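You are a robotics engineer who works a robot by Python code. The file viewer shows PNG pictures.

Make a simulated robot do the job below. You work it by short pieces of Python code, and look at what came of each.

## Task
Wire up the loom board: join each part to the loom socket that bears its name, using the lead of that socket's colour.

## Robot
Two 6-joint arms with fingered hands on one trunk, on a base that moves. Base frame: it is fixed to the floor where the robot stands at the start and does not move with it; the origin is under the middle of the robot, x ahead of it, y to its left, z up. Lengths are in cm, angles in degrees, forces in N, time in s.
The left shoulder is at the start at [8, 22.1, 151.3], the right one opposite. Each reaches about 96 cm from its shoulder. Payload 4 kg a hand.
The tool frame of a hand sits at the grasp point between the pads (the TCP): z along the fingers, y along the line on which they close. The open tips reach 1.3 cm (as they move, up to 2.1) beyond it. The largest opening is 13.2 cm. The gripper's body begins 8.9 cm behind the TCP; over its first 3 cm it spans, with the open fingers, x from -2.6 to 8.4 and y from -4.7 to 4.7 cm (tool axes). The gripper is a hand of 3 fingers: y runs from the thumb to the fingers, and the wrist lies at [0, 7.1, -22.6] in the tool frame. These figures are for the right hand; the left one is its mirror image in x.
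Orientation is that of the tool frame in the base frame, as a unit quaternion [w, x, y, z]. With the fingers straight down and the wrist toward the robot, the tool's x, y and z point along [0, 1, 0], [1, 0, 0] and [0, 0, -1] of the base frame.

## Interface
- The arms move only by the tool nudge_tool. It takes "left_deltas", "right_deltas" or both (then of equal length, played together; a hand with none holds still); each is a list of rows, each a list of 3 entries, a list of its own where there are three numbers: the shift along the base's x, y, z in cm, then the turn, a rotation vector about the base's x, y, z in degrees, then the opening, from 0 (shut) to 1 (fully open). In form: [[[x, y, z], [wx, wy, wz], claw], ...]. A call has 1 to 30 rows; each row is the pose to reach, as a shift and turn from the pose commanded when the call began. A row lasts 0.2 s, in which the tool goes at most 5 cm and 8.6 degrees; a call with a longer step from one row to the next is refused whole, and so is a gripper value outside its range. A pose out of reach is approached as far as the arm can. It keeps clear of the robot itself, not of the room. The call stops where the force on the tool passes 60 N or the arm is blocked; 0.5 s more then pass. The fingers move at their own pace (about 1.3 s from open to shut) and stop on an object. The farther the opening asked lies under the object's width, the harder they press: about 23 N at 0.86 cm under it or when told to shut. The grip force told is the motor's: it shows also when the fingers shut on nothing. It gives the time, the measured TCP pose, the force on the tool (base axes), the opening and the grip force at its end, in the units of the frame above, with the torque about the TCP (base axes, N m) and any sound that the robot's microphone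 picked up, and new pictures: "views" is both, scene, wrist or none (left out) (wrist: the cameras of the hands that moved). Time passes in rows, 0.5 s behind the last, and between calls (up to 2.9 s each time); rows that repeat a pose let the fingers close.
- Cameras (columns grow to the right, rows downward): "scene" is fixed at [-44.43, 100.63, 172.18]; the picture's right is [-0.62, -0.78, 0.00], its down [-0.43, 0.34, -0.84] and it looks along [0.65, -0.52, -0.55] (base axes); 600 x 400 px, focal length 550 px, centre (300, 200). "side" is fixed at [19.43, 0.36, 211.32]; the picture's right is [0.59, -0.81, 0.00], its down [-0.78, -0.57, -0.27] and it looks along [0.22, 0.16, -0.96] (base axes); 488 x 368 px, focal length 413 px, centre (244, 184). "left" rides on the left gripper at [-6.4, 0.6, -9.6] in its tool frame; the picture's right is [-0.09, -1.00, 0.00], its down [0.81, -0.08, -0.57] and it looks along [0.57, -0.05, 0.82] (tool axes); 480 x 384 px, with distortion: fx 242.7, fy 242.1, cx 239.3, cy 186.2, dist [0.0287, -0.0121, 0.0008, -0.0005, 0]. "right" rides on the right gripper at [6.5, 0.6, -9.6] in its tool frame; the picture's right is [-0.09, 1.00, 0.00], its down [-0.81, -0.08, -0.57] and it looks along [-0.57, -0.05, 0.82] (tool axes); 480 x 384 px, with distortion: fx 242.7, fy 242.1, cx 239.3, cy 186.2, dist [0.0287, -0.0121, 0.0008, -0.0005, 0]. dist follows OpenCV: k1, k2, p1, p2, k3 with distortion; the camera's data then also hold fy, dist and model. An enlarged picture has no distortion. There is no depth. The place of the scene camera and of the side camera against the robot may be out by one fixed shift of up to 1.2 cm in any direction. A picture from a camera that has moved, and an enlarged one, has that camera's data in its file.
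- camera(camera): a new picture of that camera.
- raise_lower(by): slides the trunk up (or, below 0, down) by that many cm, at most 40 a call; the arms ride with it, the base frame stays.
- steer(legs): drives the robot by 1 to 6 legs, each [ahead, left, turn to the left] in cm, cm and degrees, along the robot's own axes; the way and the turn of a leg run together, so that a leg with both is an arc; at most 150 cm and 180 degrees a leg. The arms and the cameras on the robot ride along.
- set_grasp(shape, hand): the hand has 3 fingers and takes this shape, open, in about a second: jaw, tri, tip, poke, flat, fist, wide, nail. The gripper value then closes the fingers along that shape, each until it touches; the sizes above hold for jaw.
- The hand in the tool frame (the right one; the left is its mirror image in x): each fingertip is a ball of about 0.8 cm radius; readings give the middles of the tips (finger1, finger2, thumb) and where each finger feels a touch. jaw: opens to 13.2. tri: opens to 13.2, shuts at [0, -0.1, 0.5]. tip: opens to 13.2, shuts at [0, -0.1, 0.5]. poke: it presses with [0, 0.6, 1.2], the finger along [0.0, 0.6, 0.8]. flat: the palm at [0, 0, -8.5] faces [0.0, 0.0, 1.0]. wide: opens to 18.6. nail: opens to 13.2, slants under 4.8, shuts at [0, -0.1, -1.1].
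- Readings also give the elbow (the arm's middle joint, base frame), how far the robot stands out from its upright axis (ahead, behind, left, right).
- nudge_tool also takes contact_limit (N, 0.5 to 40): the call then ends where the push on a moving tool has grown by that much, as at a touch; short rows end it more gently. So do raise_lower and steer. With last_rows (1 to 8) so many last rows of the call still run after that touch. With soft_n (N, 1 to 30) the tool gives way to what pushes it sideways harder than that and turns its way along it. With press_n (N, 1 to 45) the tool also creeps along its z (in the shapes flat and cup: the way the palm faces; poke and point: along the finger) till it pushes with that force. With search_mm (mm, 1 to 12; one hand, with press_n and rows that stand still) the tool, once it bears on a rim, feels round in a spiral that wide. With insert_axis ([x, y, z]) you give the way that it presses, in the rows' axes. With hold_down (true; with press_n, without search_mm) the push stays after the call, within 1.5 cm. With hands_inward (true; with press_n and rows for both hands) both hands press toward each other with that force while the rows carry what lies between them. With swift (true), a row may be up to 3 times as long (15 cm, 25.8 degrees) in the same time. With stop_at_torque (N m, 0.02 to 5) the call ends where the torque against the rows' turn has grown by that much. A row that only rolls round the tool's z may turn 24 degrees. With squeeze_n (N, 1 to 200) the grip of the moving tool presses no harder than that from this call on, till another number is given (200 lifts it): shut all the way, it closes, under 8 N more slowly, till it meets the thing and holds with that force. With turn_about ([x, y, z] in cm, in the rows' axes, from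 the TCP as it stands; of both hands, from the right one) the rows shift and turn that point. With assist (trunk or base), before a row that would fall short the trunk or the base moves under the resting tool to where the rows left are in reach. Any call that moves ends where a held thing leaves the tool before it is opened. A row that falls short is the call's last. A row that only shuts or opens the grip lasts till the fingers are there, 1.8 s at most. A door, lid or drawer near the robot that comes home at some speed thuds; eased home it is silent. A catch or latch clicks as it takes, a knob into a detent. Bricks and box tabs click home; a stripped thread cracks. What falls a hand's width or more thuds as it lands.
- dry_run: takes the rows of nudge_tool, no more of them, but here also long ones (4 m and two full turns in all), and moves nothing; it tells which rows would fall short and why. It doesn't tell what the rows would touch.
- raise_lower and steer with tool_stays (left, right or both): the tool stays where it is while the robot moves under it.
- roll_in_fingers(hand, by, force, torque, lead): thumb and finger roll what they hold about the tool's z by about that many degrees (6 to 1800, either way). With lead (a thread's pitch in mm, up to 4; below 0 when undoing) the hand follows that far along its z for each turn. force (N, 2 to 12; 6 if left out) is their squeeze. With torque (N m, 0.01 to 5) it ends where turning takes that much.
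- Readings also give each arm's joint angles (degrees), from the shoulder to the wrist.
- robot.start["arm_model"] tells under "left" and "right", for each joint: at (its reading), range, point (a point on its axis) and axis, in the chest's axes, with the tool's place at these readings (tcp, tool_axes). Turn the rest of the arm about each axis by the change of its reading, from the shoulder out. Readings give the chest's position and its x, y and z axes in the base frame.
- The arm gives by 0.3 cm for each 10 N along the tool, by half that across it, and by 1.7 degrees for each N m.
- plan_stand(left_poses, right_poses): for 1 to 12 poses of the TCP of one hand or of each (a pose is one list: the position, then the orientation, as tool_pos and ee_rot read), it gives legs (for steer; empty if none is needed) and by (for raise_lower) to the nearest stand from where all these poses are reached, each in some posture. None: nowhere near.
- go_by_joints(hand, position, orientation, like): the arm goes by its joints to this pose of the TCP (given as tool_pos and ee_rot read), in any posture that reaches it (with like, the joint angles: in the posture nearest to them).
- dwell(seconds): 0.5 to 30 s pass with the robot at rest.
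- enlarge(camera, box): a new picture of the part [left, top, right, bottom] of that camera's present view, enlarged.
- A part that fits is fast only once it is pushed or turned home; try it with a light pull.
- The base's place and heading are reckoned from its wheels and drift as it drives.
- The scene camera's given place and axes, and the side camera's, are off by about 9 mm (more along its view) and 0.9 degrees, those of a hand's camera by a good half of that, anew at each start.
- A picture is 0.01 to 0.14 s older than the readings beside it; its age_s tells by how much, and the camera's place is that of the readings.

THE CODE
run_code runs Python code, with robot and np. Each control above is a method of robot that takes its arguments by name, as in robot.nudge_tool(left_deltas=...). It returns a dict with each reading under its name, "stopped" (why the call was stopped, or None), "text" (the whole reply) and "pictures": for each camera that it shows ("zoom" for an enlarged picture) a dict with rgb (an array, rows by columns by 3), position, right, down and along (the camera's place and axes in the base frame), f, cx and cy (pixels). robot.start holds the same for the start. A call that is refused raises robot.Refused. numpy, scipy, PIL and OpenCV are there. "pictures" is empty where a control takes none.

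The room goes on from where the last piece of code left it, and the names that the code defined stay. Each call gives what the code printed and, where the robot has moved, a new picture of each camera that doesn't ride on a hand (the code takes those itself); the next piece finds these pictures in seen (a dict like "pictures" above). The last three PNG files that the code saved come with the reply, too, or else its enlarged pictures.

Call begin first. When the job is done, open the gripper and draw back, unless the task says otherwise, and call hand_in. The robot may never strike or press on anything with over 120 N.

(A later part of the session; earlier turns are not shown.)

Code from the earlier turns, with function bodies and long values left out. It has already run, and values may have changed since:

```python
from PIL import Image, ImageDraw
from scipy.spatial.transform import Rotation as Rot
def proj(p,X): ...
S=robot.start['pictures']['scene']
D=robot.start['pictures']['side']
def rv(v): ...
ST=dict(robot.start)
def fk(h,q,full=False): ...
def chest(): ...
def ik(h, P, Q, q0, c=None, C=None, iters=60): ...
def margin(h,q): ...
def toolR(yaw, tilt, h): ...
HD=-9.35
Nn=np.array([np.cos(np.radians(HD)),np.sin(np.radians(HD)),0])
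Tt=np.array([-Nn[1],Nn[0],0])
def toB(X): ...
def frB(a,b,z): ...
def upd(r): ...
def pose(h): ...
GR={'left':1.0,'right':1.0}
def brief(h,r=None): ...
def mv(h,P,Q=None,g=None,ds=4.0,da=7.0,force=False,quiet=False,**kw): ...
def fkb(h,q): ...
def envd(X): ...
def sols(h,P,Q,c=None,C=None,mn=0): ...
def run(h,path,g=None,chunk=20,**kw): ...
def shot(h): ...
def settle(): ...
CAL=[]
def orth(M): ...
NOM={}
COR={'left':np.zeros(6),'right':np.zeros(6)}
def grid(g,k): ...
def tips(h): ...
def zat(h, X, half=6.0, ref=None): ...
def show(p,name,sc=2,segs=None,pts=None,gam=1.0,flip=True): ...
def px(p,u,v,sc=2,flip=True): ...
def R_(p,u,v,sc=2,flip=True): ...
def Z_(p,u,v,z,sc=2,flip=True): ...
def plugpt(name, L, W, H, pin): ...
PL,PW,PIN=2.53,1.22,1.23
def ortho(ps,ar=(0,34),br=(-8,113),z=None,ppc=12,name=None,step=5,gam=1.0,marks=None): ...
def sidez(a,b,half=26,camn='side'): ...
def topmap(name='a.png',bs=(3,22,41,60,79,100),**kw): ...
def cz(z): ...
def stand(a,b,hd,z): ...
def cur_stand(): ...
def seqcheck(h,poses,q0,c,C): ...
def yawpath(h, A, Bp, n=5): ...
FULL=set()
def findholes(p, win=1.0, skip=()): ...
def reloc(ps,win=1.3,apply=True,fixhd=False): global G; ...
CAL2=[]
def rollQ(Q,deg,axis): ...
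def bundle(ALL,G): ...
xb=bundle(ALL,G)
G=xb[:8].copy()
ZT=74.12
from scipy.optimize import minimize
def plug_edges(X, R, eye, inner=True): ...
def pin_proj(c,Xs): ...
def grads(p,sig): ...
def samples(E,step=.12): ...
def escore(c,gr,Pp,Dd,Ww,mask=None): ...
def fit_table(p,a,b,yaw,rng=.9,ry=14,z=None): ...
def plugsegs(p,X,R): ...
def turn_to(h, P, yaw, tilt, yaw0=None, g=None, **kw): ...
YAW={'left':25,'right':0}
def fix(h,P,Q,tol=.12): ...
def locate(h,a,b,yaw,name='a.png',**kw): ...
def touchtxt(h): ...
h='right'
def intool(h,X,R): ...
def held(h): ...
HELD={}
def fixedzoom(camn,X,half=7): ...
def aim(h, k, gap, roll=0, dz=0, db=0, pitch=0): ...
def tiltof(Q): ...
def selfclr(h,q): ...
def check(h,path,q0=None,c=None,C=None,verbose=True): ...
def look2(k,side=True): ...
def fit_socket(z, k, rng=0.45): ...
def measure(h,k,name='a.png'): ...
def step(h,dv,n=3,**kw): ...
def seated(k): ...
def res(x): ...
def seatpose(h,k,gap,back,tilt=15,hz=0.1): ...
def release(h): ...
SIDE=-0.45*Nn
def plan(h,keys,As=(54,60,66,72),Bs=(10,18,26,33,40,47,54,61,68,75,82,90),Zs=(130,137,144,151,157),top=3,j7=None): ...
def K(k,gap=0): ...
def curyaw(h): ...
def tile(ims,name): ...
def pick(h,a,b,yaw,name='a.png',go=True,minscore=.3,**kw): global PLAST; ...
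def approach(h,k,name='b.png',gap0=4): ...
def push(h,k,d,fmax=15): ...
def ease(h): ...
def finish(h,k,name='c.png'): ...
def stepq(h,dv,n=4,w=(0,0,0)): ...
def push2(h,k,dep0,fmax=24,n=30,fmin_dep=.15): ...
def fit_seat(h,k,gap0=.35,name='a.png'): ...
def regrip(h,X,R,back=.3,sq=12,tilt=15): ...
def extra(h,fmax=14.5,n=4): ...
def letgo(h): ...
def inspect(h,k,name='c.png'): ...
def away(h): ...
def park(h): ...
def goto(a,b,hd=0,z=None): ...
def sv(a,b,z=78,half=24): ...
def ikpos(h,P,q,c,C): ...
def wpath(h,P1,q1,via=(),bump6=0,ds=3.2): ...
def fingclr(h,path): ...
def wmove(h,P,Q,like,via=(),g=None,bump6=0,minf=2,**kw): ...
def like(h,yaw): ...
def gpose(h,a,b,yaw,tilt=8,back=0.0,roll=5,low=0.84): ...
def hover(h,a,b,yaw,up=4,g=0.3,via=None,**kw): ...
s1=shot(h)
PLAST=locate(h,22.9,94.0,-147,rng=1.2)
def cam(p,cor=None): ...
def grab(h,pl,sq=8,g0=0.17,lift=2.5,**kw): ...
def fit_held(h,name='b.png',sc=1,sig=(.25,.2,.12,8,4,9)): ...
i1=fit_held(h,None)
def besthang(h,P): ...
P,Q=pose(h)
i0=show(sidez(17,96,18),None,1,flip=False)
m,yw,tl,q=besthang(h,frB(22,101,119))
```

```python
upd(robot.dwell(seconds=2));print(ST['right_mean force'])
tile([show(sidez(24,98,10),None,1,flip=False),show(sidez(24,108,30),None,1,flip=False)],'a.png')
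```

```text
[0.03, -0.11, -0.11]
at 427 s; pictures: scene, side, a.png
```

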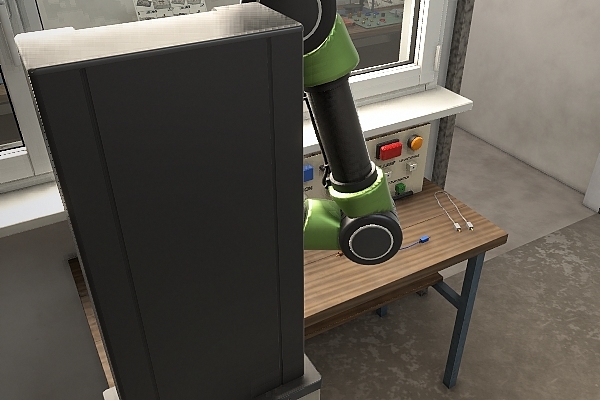

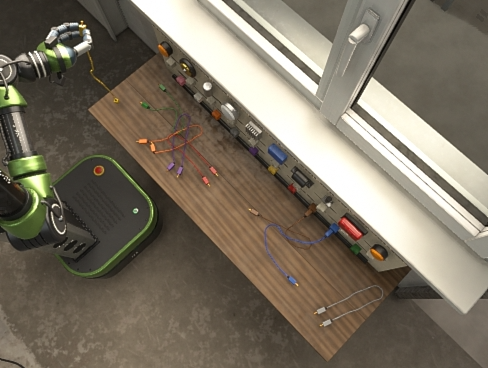

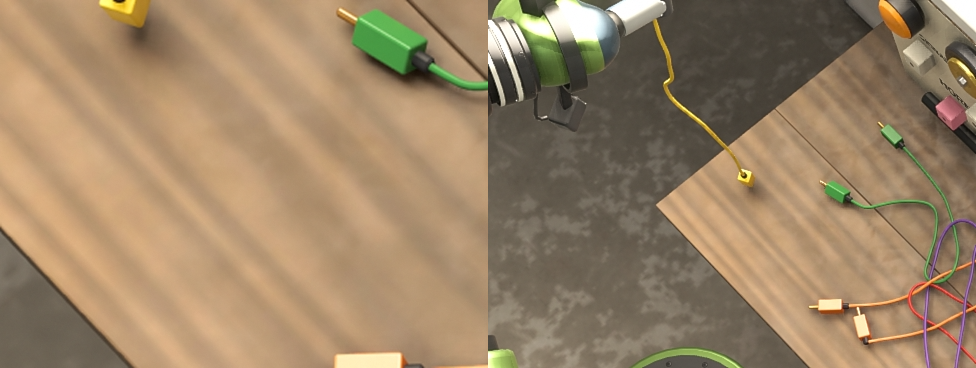

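```python
P,Q=pose(h);mv(h,frB(19,101,124),Q,ds=1,force=True,quiet=True);print(ST['right_joint angles'])
goto(64,78);goto(62,56);upd(robot.dwell(seconds=6));brief(h);touchtxt(h)
zs=fixedzoom('scene',frB(20,55,95),35);zd=sidez(20,56,25)
tile([show(zs,None,1,flip=False).resize((552,368)),show(zd,None,1,flip=False)],'a.png')
```

```text
[-53.6, -19.0, 0.0, 139.6, -61.2, -80.5, -53.9]
stand [ 64.1  79.   -0.3 156. ]
stand [ 62.   56.1   0.  156. ]
right P [ 43.48  28.56 123.72] B [ 19.35  56.32 123.72] F [-0.6, 1.2, 0.3] w 0.9 gf 6.2 stop None
['right_fingertips: [[1.18, 1.01, 0.47], [-1.23, 1.11, 0.57], [-0.06, -1.45, 0.39]]', 'right_touch: [[1.21, 0.47, 0.56], [-1.13, 0.53, 0.5], [0.0, -0.84, 0.5]]']
at 441 s; pictures: scene, side, a.png
```

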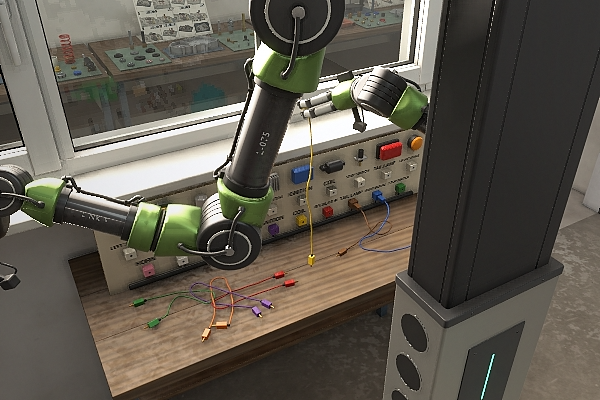

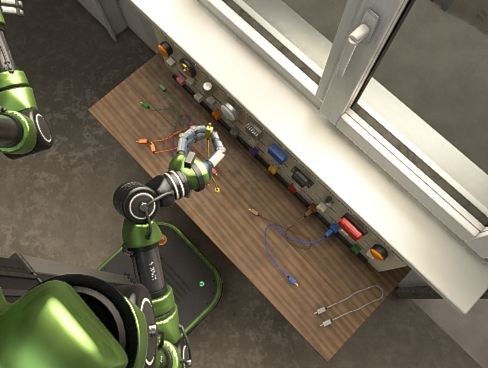

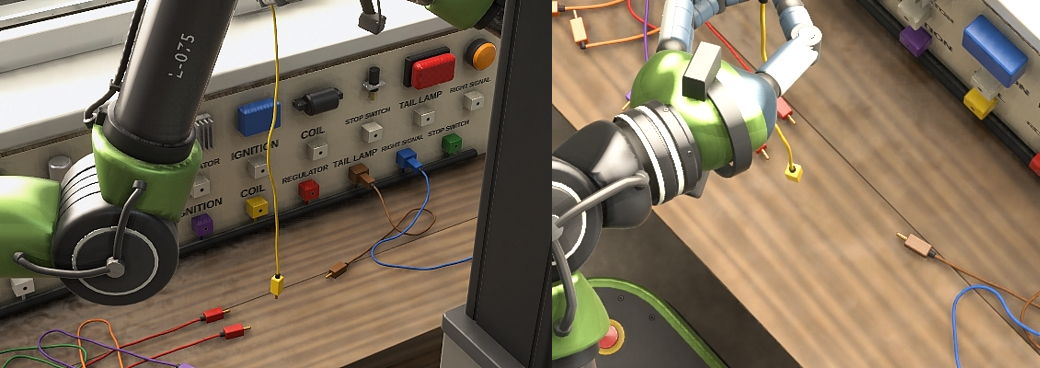

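```python
P,Q=pose(h);mv(h,frB(14.5,54,122),Q,ds=.6,force=True,quiet=True);upd(robot.dwell(seconds=3))
mv(h,frB(15,54,117),Q,ds=1,force=True,quiet=True)
wmove(h,frB(20,46,95),toolR(HD+10,25,h),like(h,10),via=[frB(21,54,111),frB(25,52,104),frB(24,48,99)],ds=1.5)
i0=show(fixedzoom('scene',frB(18,50,80),22),None,1,flip=False)
wmove(h,frB(13,47.5,84),toolR(HD,12,h),like(h,0),ds=1.5);settle()
s1=shot(h);reloc([s1]);print(ST['right_joint angles'],sols(h,*aim(h,'B5',-1)))
tile([i0,show(fixedzoom('scene',frB(18,50,80),22),None,1,flip=False)],'a.png')
```

```text
reloc [-0.   -0.36  0.4  -0.01] {'B5': 0.2, 'T5': 0.3}
[-29.3, 10.2, 0.0, 62.7, -40.0, -87.1, -48.9] []
at 456 s; pictures: scene, side, a.png
```

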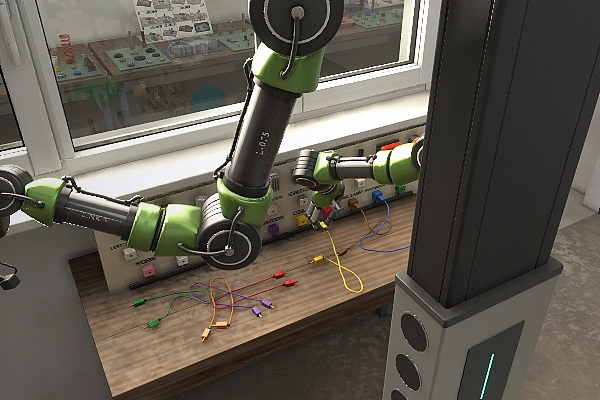

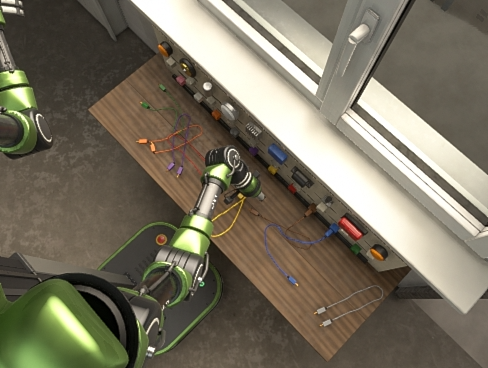

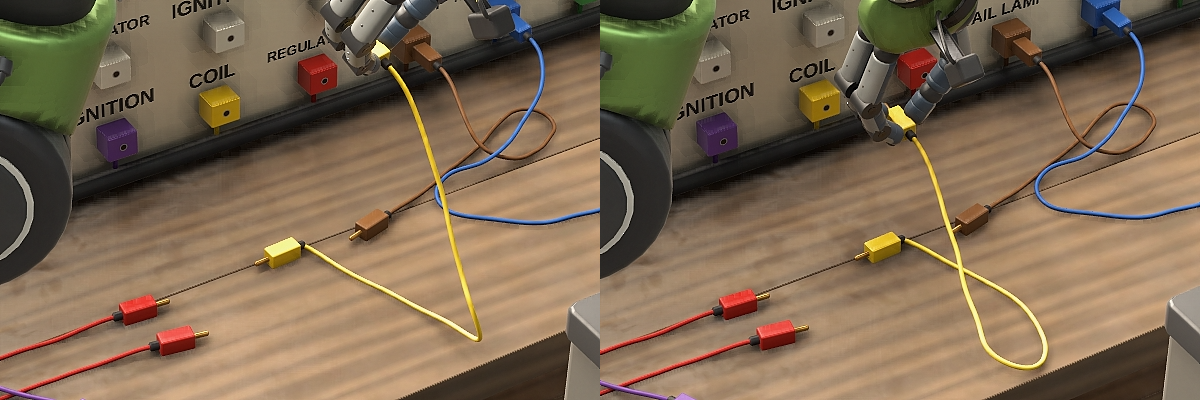

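```python
def trunk(z,h=None):
    r=upd(robot.raise_lower(by=float(z-chest()[0][2]),**({'tool_stays':h} if h else {})))
    if r['stopped']:print('STOP',r['stopped'])
def approach(h,k,name='b.png',gap0=4,roll=0,tilt_min=13):
    def pit(): return float(np.clip(tilt_min-tiltof(aim(h,k,0)[1]),0,3))
    P,Q=aim(h,k,gap0,roll=roll,pitch=pit());wmove(h,P,Q,ST[h+'_joint angles'],minf=1,ds=2);settle()
    fit_held(h,None);P,Q=aim(h,k,1.2,roll=roll,pitch=pit());mv(h,P,Q,ds=.7,contact_limit=4,force=True,quiet=True);settle()
    d,im0=measure(h,k,None);sh=d+held(h)[0]+held(h)[1][:,0]*(PL/2+PIN)-grid(G,k)
    P,Q=aim(h,k,.5,roll=roll,pitch=pit());mv(h,P+sh,Q,ds=.3,force=True,quiet=True);settle()
    for it in range(3):
        d,im=measure(h,k,None)
        if np.hypot(d@Tt,d[2])<.08: break
        stepq(h,(d-(d@Nn)*Nn)*.8);settle()
    print('tilt %.1f'%tiltof(pose(h)[1]),'q',ST[h+'_joint angles']);tile([im0,im],name);return d
def push2(h,k,dep0,fmax=24,n=30,fmin_dep=.1):
    P0=pose(h)[0];log=[];snapd=False;F=np.zeros(3)
    for i in range(n):
        lat=F-(F@Nn)*Nn
        F,s=stepq(h,Nn*.15+np.clip(lat*.025,-.06,.06));dep=(pose(h)[0]-P0)@Nn+dep0;f=-F@Nn;log.append(f'{dep:.2f}:{f:.0f}'+(str(s) if s else ''))
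        T=np.array(ST[h+'_wrist_torque'])
        if any('snap' in x for x in s): snapd=True;break
        if f>fmax or (dep<fmin_dep and f>8) or dep>1.7 or s or abs(T@Tt)>.35: break
    print(k,' '.join(log),'Flat %.1f %.1f'%(F@Tt,F[2]),'T',np.array([T@Nn,T@Tt,T[2]]),'SNAP' if snapd else 'NO SNAP');return snapd,dep
trunk(146,h);d=approach(h,'B5')
```

```text
held fit [ 0.02  0.01 -0.04  0.71 -0.67 -0.18] score 0.77 in tool [ 0.05 -0.16  0.89] axis [-0.98  0.01  0.18]
meas: gap 1.28 db 0.19 dz 0.10 yaw 0.2 pitch 0.3 | plug 0.74 ring 0.99 shift 0.16 0.16
meas: gap 0.58 db -0.16 dz -0.01 yaw -0.3 pitch 0.5 | plug 0.75 ring 0.98 shift 0.09 0.14
meas: gap 0.58 db -0.01 dz -0.10 yaw -0.6 pitch 0.5 | plug 0.74 ring 0.99 shift 0.05 0.09
meas: gap 0.66 db 0.02 dz -0.04 yaw -0.3 pitch 0.5 | plug 0.77 ring 0.98 shift 0.01 0.17
tilt 13.0 q [-26.2, 16.2, 0.0, 65.1, -38.8, -90.4, -54.9]
at 466 s; pictures: scene, side, b.png
```

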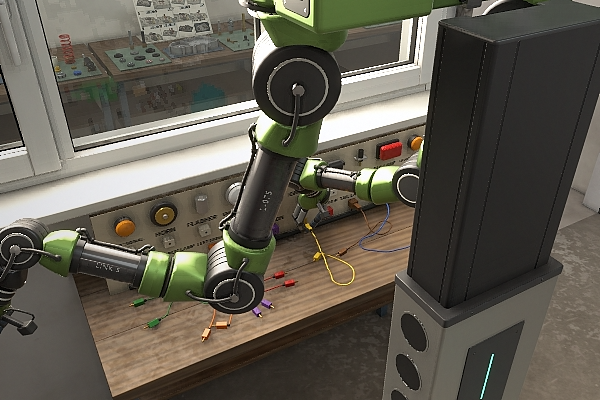

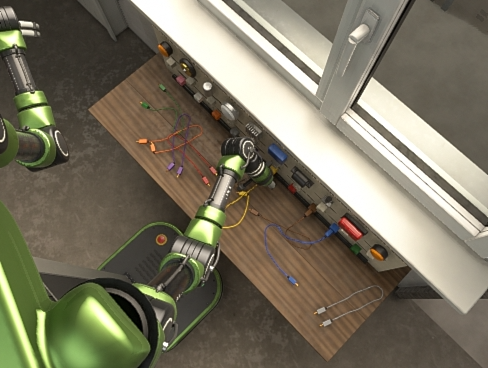

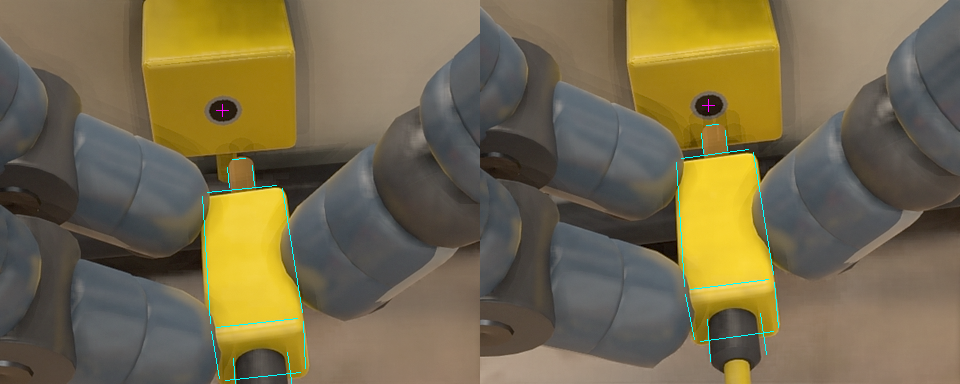

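```python
_fs=fit_socket
def fit_socket(z,k,rng=.5):
    sh,v=_fs(z,k,rng);X=grid(G,k);o=cam(z)['position'];r=X+sh-o
    if abs(r[2])/np.linalg.norm(r)>.35: sh=o+r*(X[2]+.2*sh[2]-o[2])/r[2]-X
    return sh,v
def align(h,k,n=3):
    for it in range(n):
        d,im=measure(h,k,None)
        if np.hypot(d@Tt,d[2])<.08 or it==n-1: break
        stepq(h,(d-(d@Nn)*Nn)*.8);settle()
    return d,im
def insert(h,k,d,name='c.png'):
    P0=pose(h)[0];stepq(h,.8*(d-(d@Nn)*Nn)+Nn*(d@Nn-.15));dep=(pose(h)[0]-P0)@Nn-d@Nn
    run(h,[pose(h)],0.0,squeeze_n=12)
    ok,dep=push2(h,k,dep,fmax=14.5);ims=[]
    if not ok and dep<.45:
        z=zat(h,grid(G,k)-1.2*Nn,2.5);show(z,name,1,gam=.7);print('shallow, not released');return False
    for tr in range(3):
        if ok: extra(h,n=2)
        letgo(h);X,R,gp,im=inspect(h,k,None);ims.append(im)
        if ok: break
        if tr<2: regrip(h,X,R,back=.35+.1*tr);ok,dep=push2(h,k,PIN-gp,fmax=18,fmin_dep=-1)
    tile(ims,name)
    if ok: FULL.add(k);away(h)
    return ok
d,im=align(h,'B5');ok=insert(h,'B5',d)
```

```text
meas: gap 0.85 db 0.02 dz -0.19 yaw -0.2 pitch 0.3 | plug 0.77 ring 0.98 shift 0.01 0.04
meas: gap 0.77 db 0.01 dz 0.03 yaw -0.1 pitch -0.1 | plug 0.76 ring 0.98 shift 0.11 0.03
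B5 0.03:0 -0.02:2 0.29:3 0.24:6 0.50:6 0.51:7 0.54:9 0.70:11 0.71:12 0.72:15 Flat 0.3 0.5 T [0.01 0.09 0.07] NO SNAP
seat B5: gap 0.60 roll -4 pitch -3.6 yaw -1.5 shift -0.03 0.03 score 0.79
regrip err [-0.1  -0.16 -0.16] F [-0.14, 0.81, 0.67] w 1.03
['right_fingertips: [[1.24, 1.44, 0.42], [-1.19, 1.3, 0.51], [-0.05, -1.13, 0.32]]', 'right_touch: [[0.89, 0.85, 0.49], [-1.1, 0.82, 0.56], [-0.11, -0.47, 0.34]]']
B5 0.53:4 0.75:8 0.76:10 1.06:9 1.09:9['heard: snap'] Flat 0.8 0.1 T [0.01 0.06 0.06] SNAP
extra -0.01:12 -0.01:14
seat B5: gap -0.01 roll -6 pitch -2.2 yaw -0.7 shift 0.02 0.12 score 0.75
at 503 s; pictures: scene, side, c.png
```

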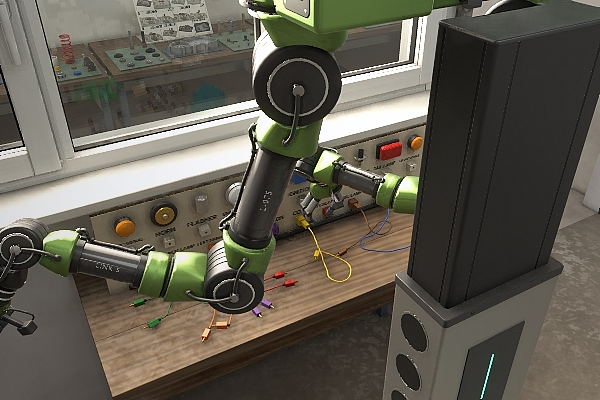

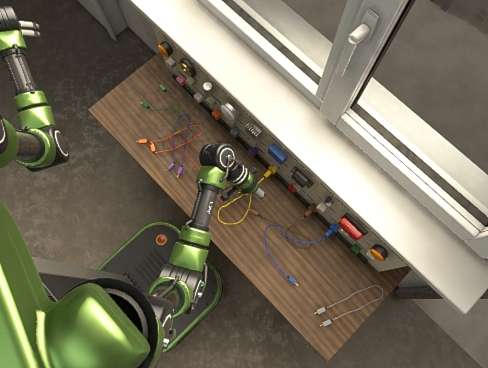

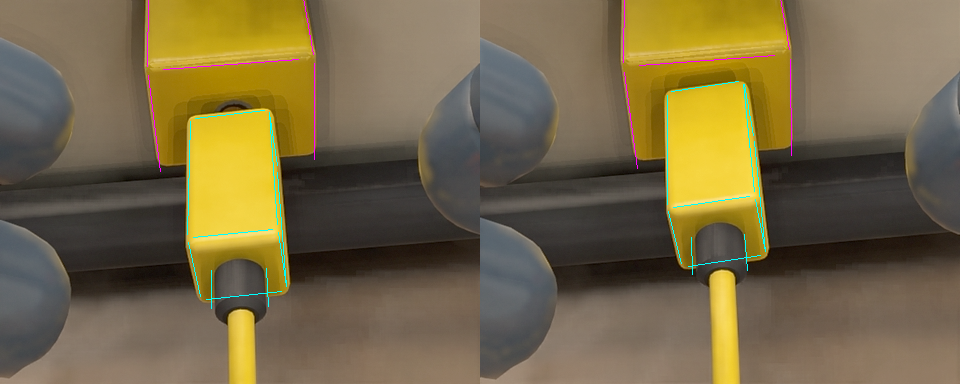

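```python
wmove(h,frB(18,50,92),toolR(HD+20,15,h),like(h,20))
goto(56,73,0,154)
wmove(h,frB(15,76,84),toolR(HD+10,10,h),like(h,10),g=1);settle();s1=shot(h);reloc([s1])
mv(h,frB(13,78,86),toolR(HD+20,-5,h),quiet=True,force=True);settle();s2=shot(h)
ortho([s2],ar=(4,30),br=(62,94),z=ZT+.4,ppc=28,step=2,name='a.png',gam=.8)
```

```text
stand [ 55.8  73.1   0.1 154. ]
reloc [ 0.23  0.08  0.31 -0.04] {'B1': 0.2, 'B2': 0.1, 'B3': 0.0, 'B4': 0.2, 'T2': 0.2}
at 512 s; pictures: scene, side, a.png
```

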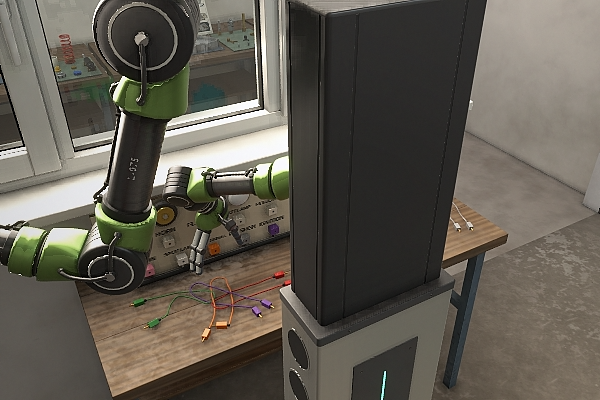

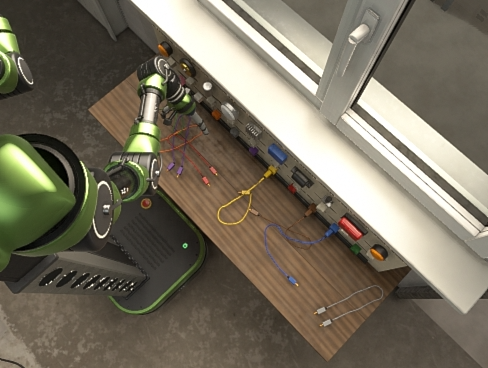

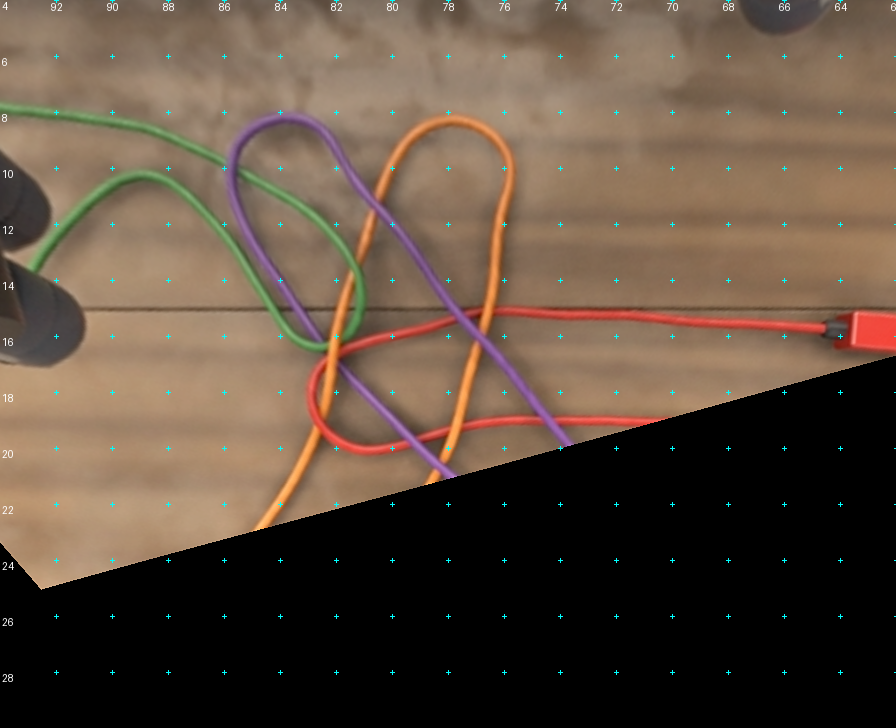

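```python
QP=toolR(HD+59,0,'right');PP=frB(15.4,76.8,0)
wmove('right',PP+[0,0,80]-3*Tt,QP,like('right',59),g=0.03)
ortho([sidez(15,100,16)],ar=(2,30),br=(88,113),ppc=14,name='b.png')
h='left';print(ST['left_joint angles'],sols(h,*gpose(h,16.8,99.3,85)))
```

```text
[65.2, 10.9, 0.0, 101.0, -25.0, -74.7, -99.7] [([1.0, 5.0, 0.0, 58.0, -10.0, -98.0, -1.0], 17)]
at 514 s; pictures: scene, side, b.png
```

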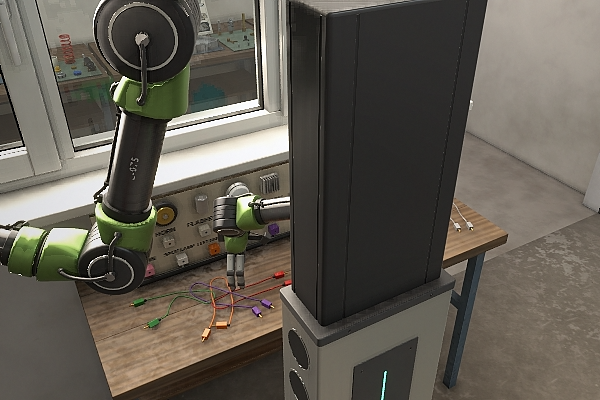

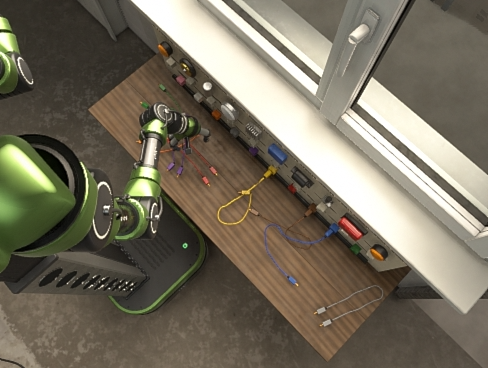

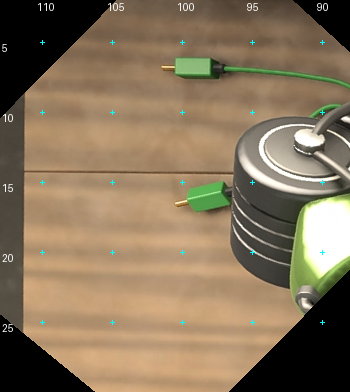

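```python
G0=xb[:8].copy()
def tocur(p):
    R=rv([0,0,G[0]-G0[0]]);o=dict(p);o['position']=R@(np.array(p['position'])-[G0[1],G0[2],0])+[G[1],G[2],0]
    for k in('right','down','along'):o[k]=R@np.array(p[k])
    return o
def fixedzoom(camn,X,half=7):
    p0=tocur({'side':D,'scene':S}[camn]);u,v=proj(p0,X);w=half*p0['f']/np.linalg.norm(X-p0['position']);H,W=p0['rgb'].shape[:2]
    z=dict(robot.enlarge(camera=camn,box=[int(max(0,u-w)),int(max(0,v-w*H/W)),int(min(W,u+w)),int(min(H,v+w*H/W))])['pictures']['zoom'])
    if camn=='side': z['position']=np.array(z['position'])+SIDE
    return tocur(z)
def sidez(a,b,half=26): return fixedzoom('side',frB(a,b,ZT),half)
wmove(h,frB(20,104,90),toolR(HD+60,8,h),like(h,60),g=.3)
hover(h,16.8,97.8,103,via=[]);PLAST=locate(h,16.8,97.8,103,rng=1.3,ry=20);print(ST['left_joint angles'])
s1=shot(h);show(s1,'b.png',1,pts=list(tips(h)),gam=.75)
```

```text
Traceback (most recent call last):
  File "code87", line 13, in <module>
    wmove(h,frB(20,104,90),toolR(HD+60,8,h),like(h,60),g=.3)
    ~~~~~^^^^^^^^^^^^^^^^^^^^^^^^^^^^^^^^^^^^^^^^^^^^^^^^^^^
  File "code77", line 24, in wmove
    q1,e=ik(h,P,Q,like);assert e<.2 and margin(h,q1).min()>1,('ik',q1,e)
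                               ^^^^^^^^^^^^^^^^^^^^^^^^^^^^^
AssertionError: ('ik', array([   4.96,   -7.66,    0.  ,   97.21,  -30.94, -117.52,  -39.59]), np.float64(0.006288694370878474))
at 514 s; pictures: none, as the robot has not moved
```

```python
hover(h,16.8,97.8,103,via=[frB(22,108,92),frB(18,100,84)]);PLAST=locate(h,16.8,97.8,103,rng=1.3,ry=20);print(ST['left_joint angles'])
s1=shot(h);show(s1,'b.png',2,pts=list(tips(h)),gam=.75)
```

```text
check left: err 0.00 margin 8 jump 11 arm 2.2 body 6.9 self -0.7 q [   1.    3.    0.   68.    1. -107.   15.]
Traceback (most recent call last):
  File "code88", line 2, in <module>
    hover(h,16.8,97.8,103,via=[frB(22,108,92),frB(18,100,84)]);PLAST=locate(h,16.8,97.8,103,rng=1.3,ry=20);print(ST['left_joint angles'])
    ~~~~~^^^^^^^^^^^^^^^^^^^^^^^^^^^^^^^^^^^^^^^^^^^^^^^^^^^^^
  File "code77", line 37, in hover
    wmove(h,top,Q,like(h,yaw),via=[top+[0,0,3]] if via is None else via,g=g);YAW[h]=yaw;fix(h,top,Q,.3);settle()
    ~~~~~^^^^^^^^^^^^^^^^^^^^^^^^^^^^^^^^^^^^^^^^^^^^^^^^^^^^^^^^^^^^^^^^^^^
  File "code77", line 26, in wmove
    if em>1 or ck['err']>.3 or ck['margin']<.5 or ck['arm']<-1 or ck['body']<.5 or fc<minf or ck['self']<-.5: raise RuntimeError(f'bad wpath {em:.1f} {fc:.1f} {ck}')
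                                                                                                              ^^^^^^^^^^^^^^^^^^^^^^^^^^^^^^^^^^^^^^^^^^^^^^^^^^^^^^^
RuntimeError: bad wpath 0.0 4.4 {'ok': np.True_, 'err': np.float64(0.0037705803349259923), 'margin': np.float64(7.692286420872222), 'arm': np.float64(2.166045972963179), 'body': np.float64(6.921984990860176), 'q': array([   1.44,    3.2 ,    0.  ,   68.27,    0.63, -107.31,   14.9 ]), 'jump': np.float64(10.64744710419042), 'self': np.float64(-0.723891630870316)}
at 514 s; pictures: none, as the robot has not moved
```

```python
hover(h,16.8,97.8,103,via=[frB(19,116,86),frB(17,103,81)]);PLAST=locate(h,16.8,97.8,103,rng=1.3,ry=20);print(ST['left_joint angles'])
s1=shot(h);show(s1,'b.png',2,pts=list(tips(h)),gam=.75)
```

```text
check left: err 0.00 margin 8 jump 6 arm 2.2 body 6.9 self 8.1 q [   1.    3.    0.   68.    1. -107.   15.]
plug a 16.82 b 97.75 yaw 98.2 score 0.36
[1.7, 2.1, 0.0, 70.0, 0.5, -107.8, 14.7]
at 522 s; pictures: scene, side, a.png, b.png
```

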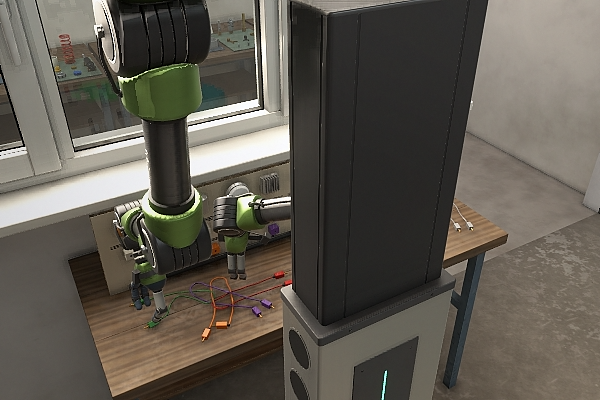

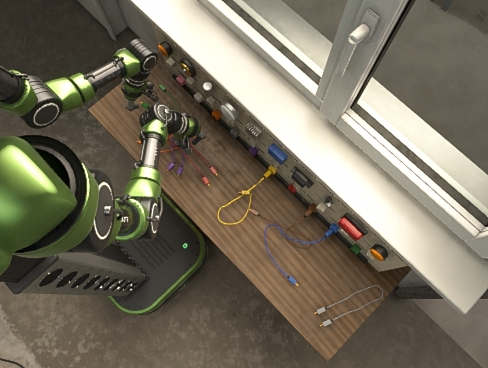

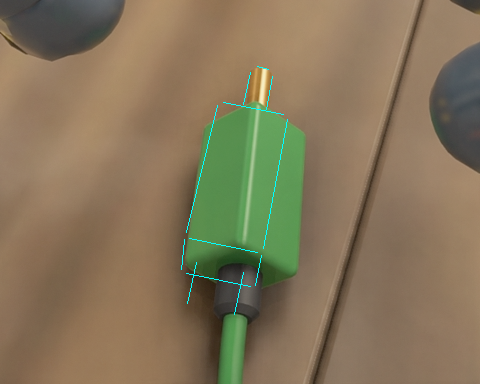

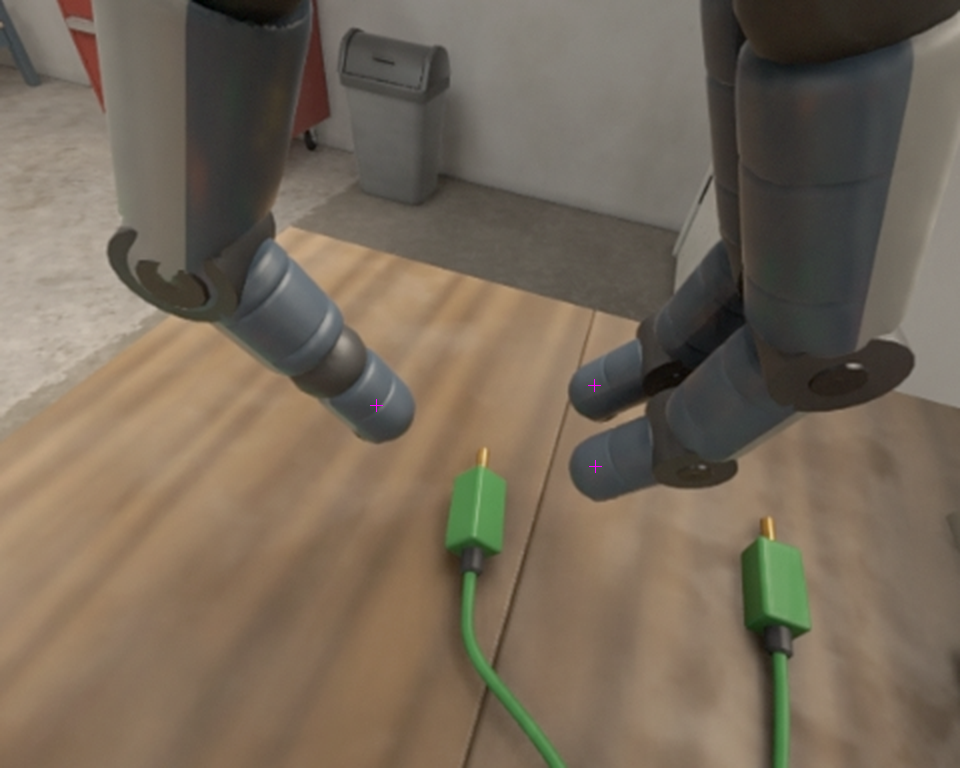

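```python
COR['left'][:2]+=[.08,.05]
ROLL=0
def pose_tab(a,b,yaw,roll): 
    r=np.radians(roll);return frB(a,b,ZT+PW/2*(abs(np.cos(r))+abs(np.sin(r)))-.04*abs(np.sin(2*r))),rv([0,0,HD+yaw])@rv([roll,0,0])
def fit_table(p,a,b,yaw,rng=.9,ry=14,z=None):
    global ROLL
    c=cam(p) if 'h' in p else p;X0=frB(a,b,ZT+PW/2);s=c['f']/((X0-c['position'])@c['along'])
    gr=grads(p,max(1,.06*s));best=[]
    dd=np.arange(-rng,rng+.01,.07);sh=np.array([[i,j,0] for i in dd for j in dd])
    for ro in(0,-22,22,45):
      for dy in np.arange(-ry,ry+.1,2.5):
        Pp,Dd,Ww=samples(plug_edges(*pose_tab(a,b,yaw+dy,ro),c['position']))
        sc=escore(c,gr,Pp[None]+sh[:,None],Dd[None],Ww)*(1 if ro==0 else .92);k=sc.argmax();best.append((sc[k],sh[k,0],sh[k,1],dy,ro))
    _,*x=max(best);gr=grads(p,max(.8,.03*s));free=x[3]!=0
    def XR(x): X,R=pose_tab(a,b,yaw+x[2],x[3]*free);return X+[x[0],x[1],0],R
    f=lambda x:-escore(c,gr,*samples(plug_edges(*XR(x),c['position'])))
    r=minimize(f,x,method='Nelder-Mead',options=dict(initial_simplex=np.array(x)+np.r_[np.zeros((1,4)),np.diag([.05,.05,1.5,6])],xatol=.01,fatol=1e-4,maxfev=300))
    B=toB(XR(r.x)[0]);ROLL=r.x[3]*free;print(f'plug a {B[0]:.2f} b {B[1]:.2f} yaw {yaw+r.x[2]:.1f} roll {ROLL:.0f} score {-r.fun:.2f}')
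    return B[0],B[1],yaw+r.x[2]
def locate(h,a,b,yaw,name='a.png',**kw):
    global IMLOC
    z=zat(h,frB(a,b,ZT+.6),4.5);a,b,yaw=fit_table(z,a,b,yaw,**kw)
    IMLOC=show(z,name,1,segs=plugsegs(z,*pose_tab(a,b,yaw,ROLL)),gam=.75);return a,b,yaw
PLAST=locate(h,*PLAST,name=None)
def gpose(h,a,b,yaw,tilt=8,back=0.05,roll=5,low=0.93):
    f=rv([0,0,HD+yaw])[:,0];s=1 if h=='right' else -1
    Q=rv(f*roll*s)@toolR(HD+yaw,tilt,h)
    P=frB(a,b,0)-back*f-Q@np.array([0,0,0.5]);P[2]=0
    P[2]=ZT+low-(Q@np.array([1.2*s,1.4,0.52]))[2]
    return P,Q
def grab(h,pl,sq=8,g0=0.17,g1=.135,lift=2.5,**kw):
    P,Q=gpose(h,*pl,**kw)
    mv(h,P+[0,0,1.8],Q,g=g0,quiet=True,force=True);fix(h,P+[0,0,1.8],Q,.2)
    mv(h,P+[0,0,.55],Q,ds=.45,contact_limit=5,force=True,quiet=True);settle()
    z=zat(h,frB(pl[0],pl[1],ZT+.6),3.5);pl=fit_table(z,*pl,rng=.35,ry=5);P,Q=gpose(h,*pl,**kw)
    run(h,[(P+[0,0,.3],Q),(P+[0,0,.12],Q),(P+[0,0,.08],Q),(P+[0,0,.08],Q)],g1)
    for i in range(3):
        F,s=stepq(h,[0,0,-.08])
        if F[2]>1.5:break
    e=pose(h)[1].T@(pose(h)[0]-P);print('tips over table',tips(h)[:,2]-ZT,'err(tool)',e,'F',F)
    run(h,[pose(h)]*2,0.0,squeeze_n=sq);settle();print('F',ST[h+'_mean force'],'w',ST[h+'_width'])
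    HELD[h]=intool(h,frB(pl[0],pl[1],ZT+PW/2),rv([0,0,HD+pl[2]]))
    if lift:
        P,Q=pose(h);mv(h,P+[0,0,lift],ds=.6,quiet=True,force=True);settle();print('w',ST[h+'_width'],'gf',ST[h+'_gripper_force']);touchtxt(h)
grab(h,PLAST,g0=.2,g1=.17,lift=0);touchtxt(h);i1=fit_held(h,None);tile([IMLOC,i1],'a.png')
```

```text
plug a 16.69 b 97.66 yaw 103.4 roll 41 score 0.78
plug a 16.79 b 97.68 yaw 103.5 roll 41 score 0.80
tips over table [1.1  1.38 1.08] err(tool) [-0.15  0.17 -0.11] F [-0.62  0.57  1.91]
F [-0.23, 1.03, 2.13] w 1.31
['left_fingertips: [[-1.16, 1.54, 0.62], [1.26, 1.42, 0.6], [0.02, -1.54, 0.44]]', 'left_touch: [[-1.04, 0.91, 0.7], [1.1, 0.94, 0.98], [-0.09, -0.89, 0.73]]']
held fit [  0.    -0.18   0.14 -41.25  -0.29  -2.09] score 0.43 in tool [0.07 0.05 0.85] axis [0.99 0.03 0.12]
at 529 s; pictures: scene, side, a.png
```

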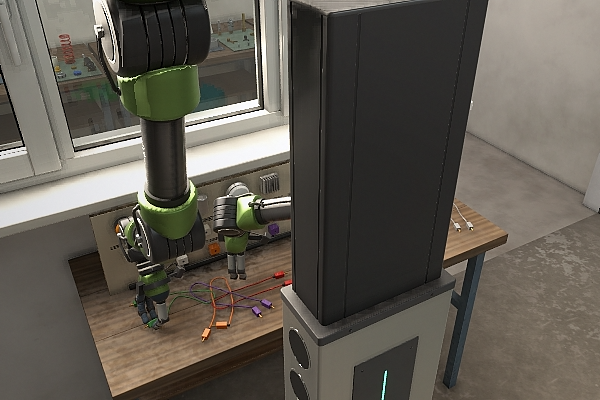

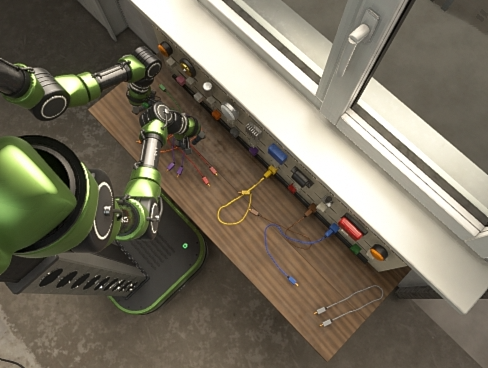

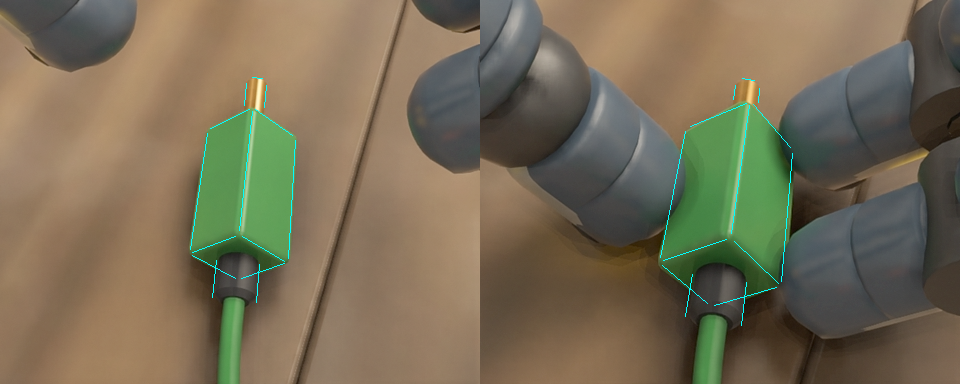

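```python
run(h,[pose(h)]*2,0.21);P,Q=pose(h);f=rv([0,0,HD+PLAST[2]]);rt=-f[:,1]
run(h,[(P+[0,0,.3],Q),(P+[0,0,.55],Q)])
mv(h,P+[0,0,.4]+rt*1.6,Q,ds=.25,force=True,quiet=True,contact_limit=4)
mv(h,P+[0,0,1.2]+rt*.8,Q,ds=.5,force=True,quiet=True);mv(h,P+[0,0,4]+rt*.6,Q,force=True,quiet=True);settle()
B=toB(frB(PLAST[0],PLAST[1],0)+rt*.6);PLAST=locate(h,B[0],B[1],PLAST[2],ry=20)
```

```text
plug a 15.87 b 97.82 yaw 100.3 roll 46 score 0.77
at 535 s; pictures: scene, side, a.png
```

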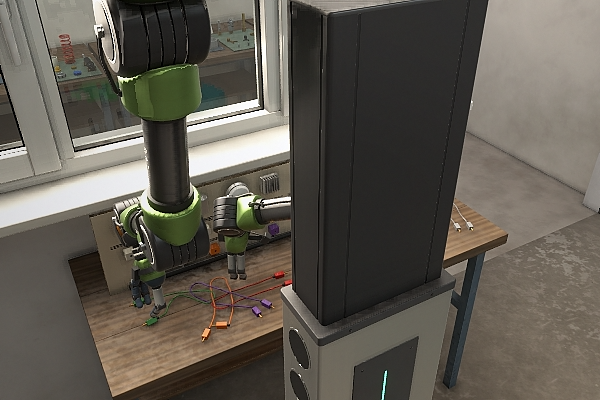

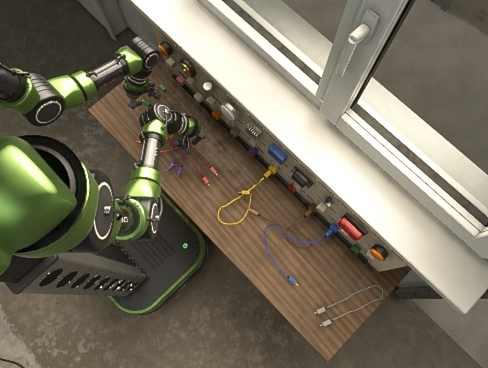

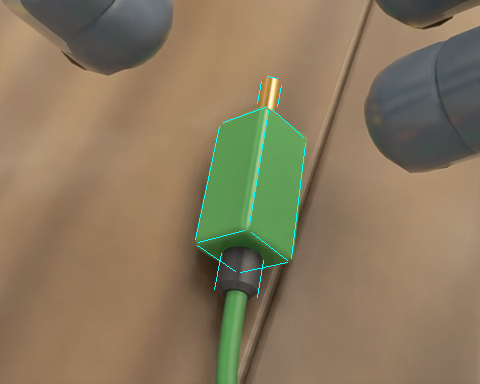

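```python
def grab2(h,pl,**kw):
    grab(h,pl,lift=0,**kw);t,R=HELD[h];X,R0=pose_tab(*pl,ROLL);HELD[h]=(t+pose(h)[1].T@np.array([0,0,X[2]-ZT-PW/2]),R@rv([ROLL,0,0]))
    P,Q=pose(h);mv(h,P+[0,0,1.8],ds=.5,quiet=True,force=True);settle();print('w',ST[h+'_width'],'gf',ST[h+'_gripper_force']);touchtxt(h)
grab2(h,PLAST,g0=.2,g1=.17,tilt=5,roll=3,sq=8);i0=fit_held(h,None)
upd(robot.dwell(seconds=12));touchtxt(h);i1=fit_held(h,None);tile([i0,i1],'a.png')
```

```text
plug a 15.86 b 97.85 yaw 100.3 roll 42 score 0.80
tips over table [0.91 1.19 0.97] err(tool) [0.04 0.18 0.  ] F [0.49 0.55 3.48]
F [-1.1, -0.22, 2.92] w 1.2
w 1.2 gf 8.6
['left_fingertips: [[-1.21, 1.14, 0.55], [1.21, 1.14, 0.48], [0.02, -1.44, 0.35]]', 'left_touch: [[-1.1, 0.59, 0.32], [1.16, 0.58, 0.46], [-0.05, -0.91, 0.6]]']
held fit [  0.06   0.09  -0.08 -30.37   1.32  -3.81] score 0.53 in tool [ 0.15 -0.18  0.61] axis [0.99 0.04 0.14]
['left_fingertips: [[-1.21, 1.14, 0.55], [1.21, 1.14, 0.48], [0.02, -1.44, 0.35]]', 'left_touch: [[-1.12, 0.47, 0.3], [1.25, 0.52, 0.41], [-0.02, -0.9, 0.59]]']
held fit [ 0.07 -0.03 -0.06 -3.02 -0.5   0.17] score 0.65 in tool [ 0.2  -0.16  0.68] axis [0.99 0.04 0.13]
at 556 s; pictures: scene, side, a.png
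```

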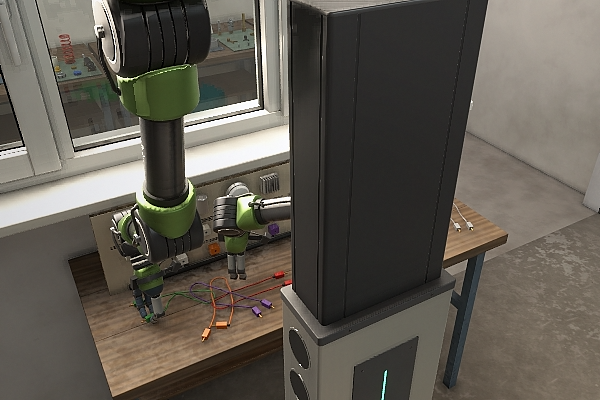

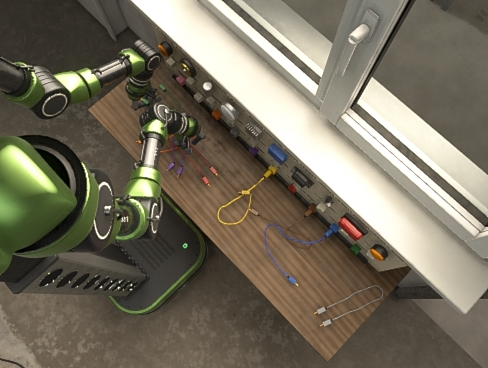

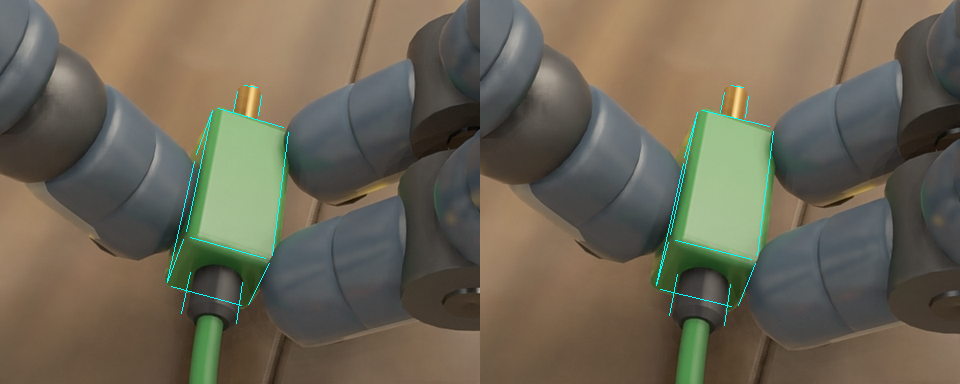

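```python
mv('right',PP+[0,0,78],QP,force=True,quiet=True);fix('right',PP+[0,0,78],QP,.1)
mv('right',PP+[0,0,76.3],QP,ds=.4,contact_limit=3,force=True,quiet=True);settle()
z=zat('right',frB(15.5,77,ZT+.4),4);i0=show(z,None,1,gam=.75)
r=upd(robot.nudge_tool(right_deltas=[[[0,0,0],[0,0,0],GR['right']]]*12,press_n=8,hold_down=True));brief('right');touchtxt('right');print(tips('right')[:,2]-ZT)
z=zat('right',frB(15.5,77,ZT+.4),4);tile([i0,show(z,None,1,gam=.75)],'a.png')
```

```text
right P [50.46 48.88 75.63] B [15.36 76.91 75.63] F [-1.1, -2.2, 7.3] w 0.47 gf 0.1 stop None
['right_fingertips: [[1.22, 0.99, 0.51], [-1.14, 0.96, 0.56], [-0.03, -1.12, 0.43]]']
[1.   0.95 1.08]
at 563 s; pictures: scene, side, a.png
```

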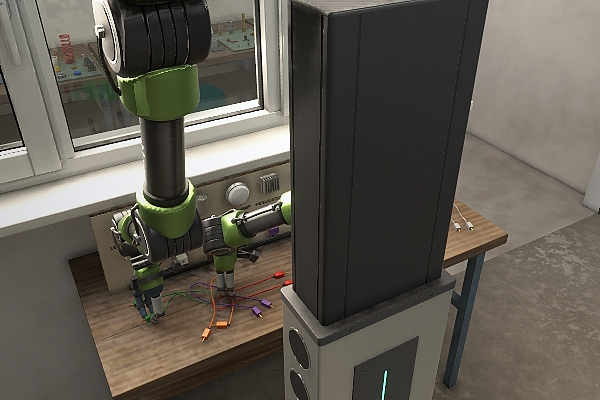

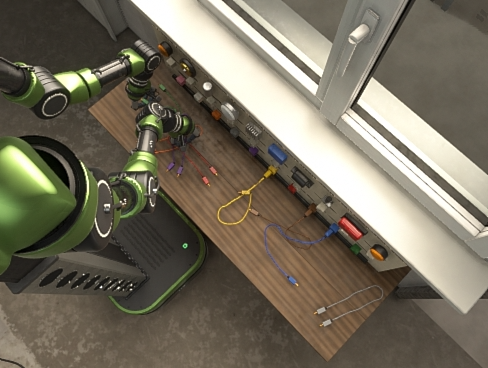

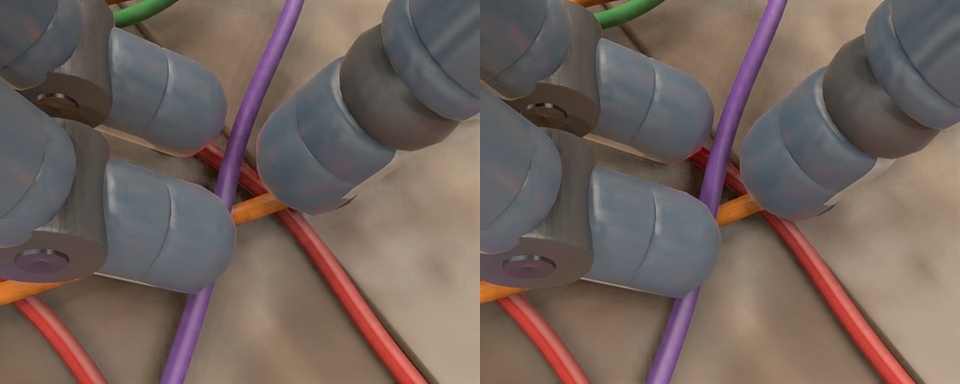

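```python
def views(a,b,half=22): return [show(fixedzoom('scene',frB(a,b,76),half),None,1,flip=False).resize((552,368)),show(sidez(a,b,half),None,1,flip=False)]
def grid2(rows,name): Image.fromarray(np.vstack([np.hstack([np.array(i) for i in r]) for r in rows])).save(name)
rows=[]
for b,z in [(108,79),(118,81)]:
    r=mv(h,frB(16,b,z),toolR(HD+95,10,h),ds=1,contact_limit=3,force=True,quiet=True);settle();print(toB(pose(h)[0]),ST['left_mean force'],ST['right_force'],ST['left_joint angles']);rows.append(views(15,92))
    if r['stopped']:break
grid2(rows,'a.png');touchtxt(h)
```

```text
[ 16.   107.98  79.21] [0.1, -0.13, 0.09] [-2.8, -0.9, 7.1] [14.1, 9.7, 0.0, 58.7, -13.8, -107.1, -4.5]
[ 15.87 118.02  80.99] [0.15, -0.64, 0.03] [-1.3, 0.4, 6.0] [26.6, 14.8, 0.0, 54.9, -22.1, -104.8, -16.7]
['left_fingertips: [[-1.21, 1.14, 0.55], [1.19, 1.23, 0.45], [0.02, -1.44, 0.35]]', 'left_touch: [[-1.09, 0.49, 0.28], [1.17, 0.58, 0.36], [0.01, -0.91, 0.58]]']
at 574 s; pictures: scene, side, a.png
```

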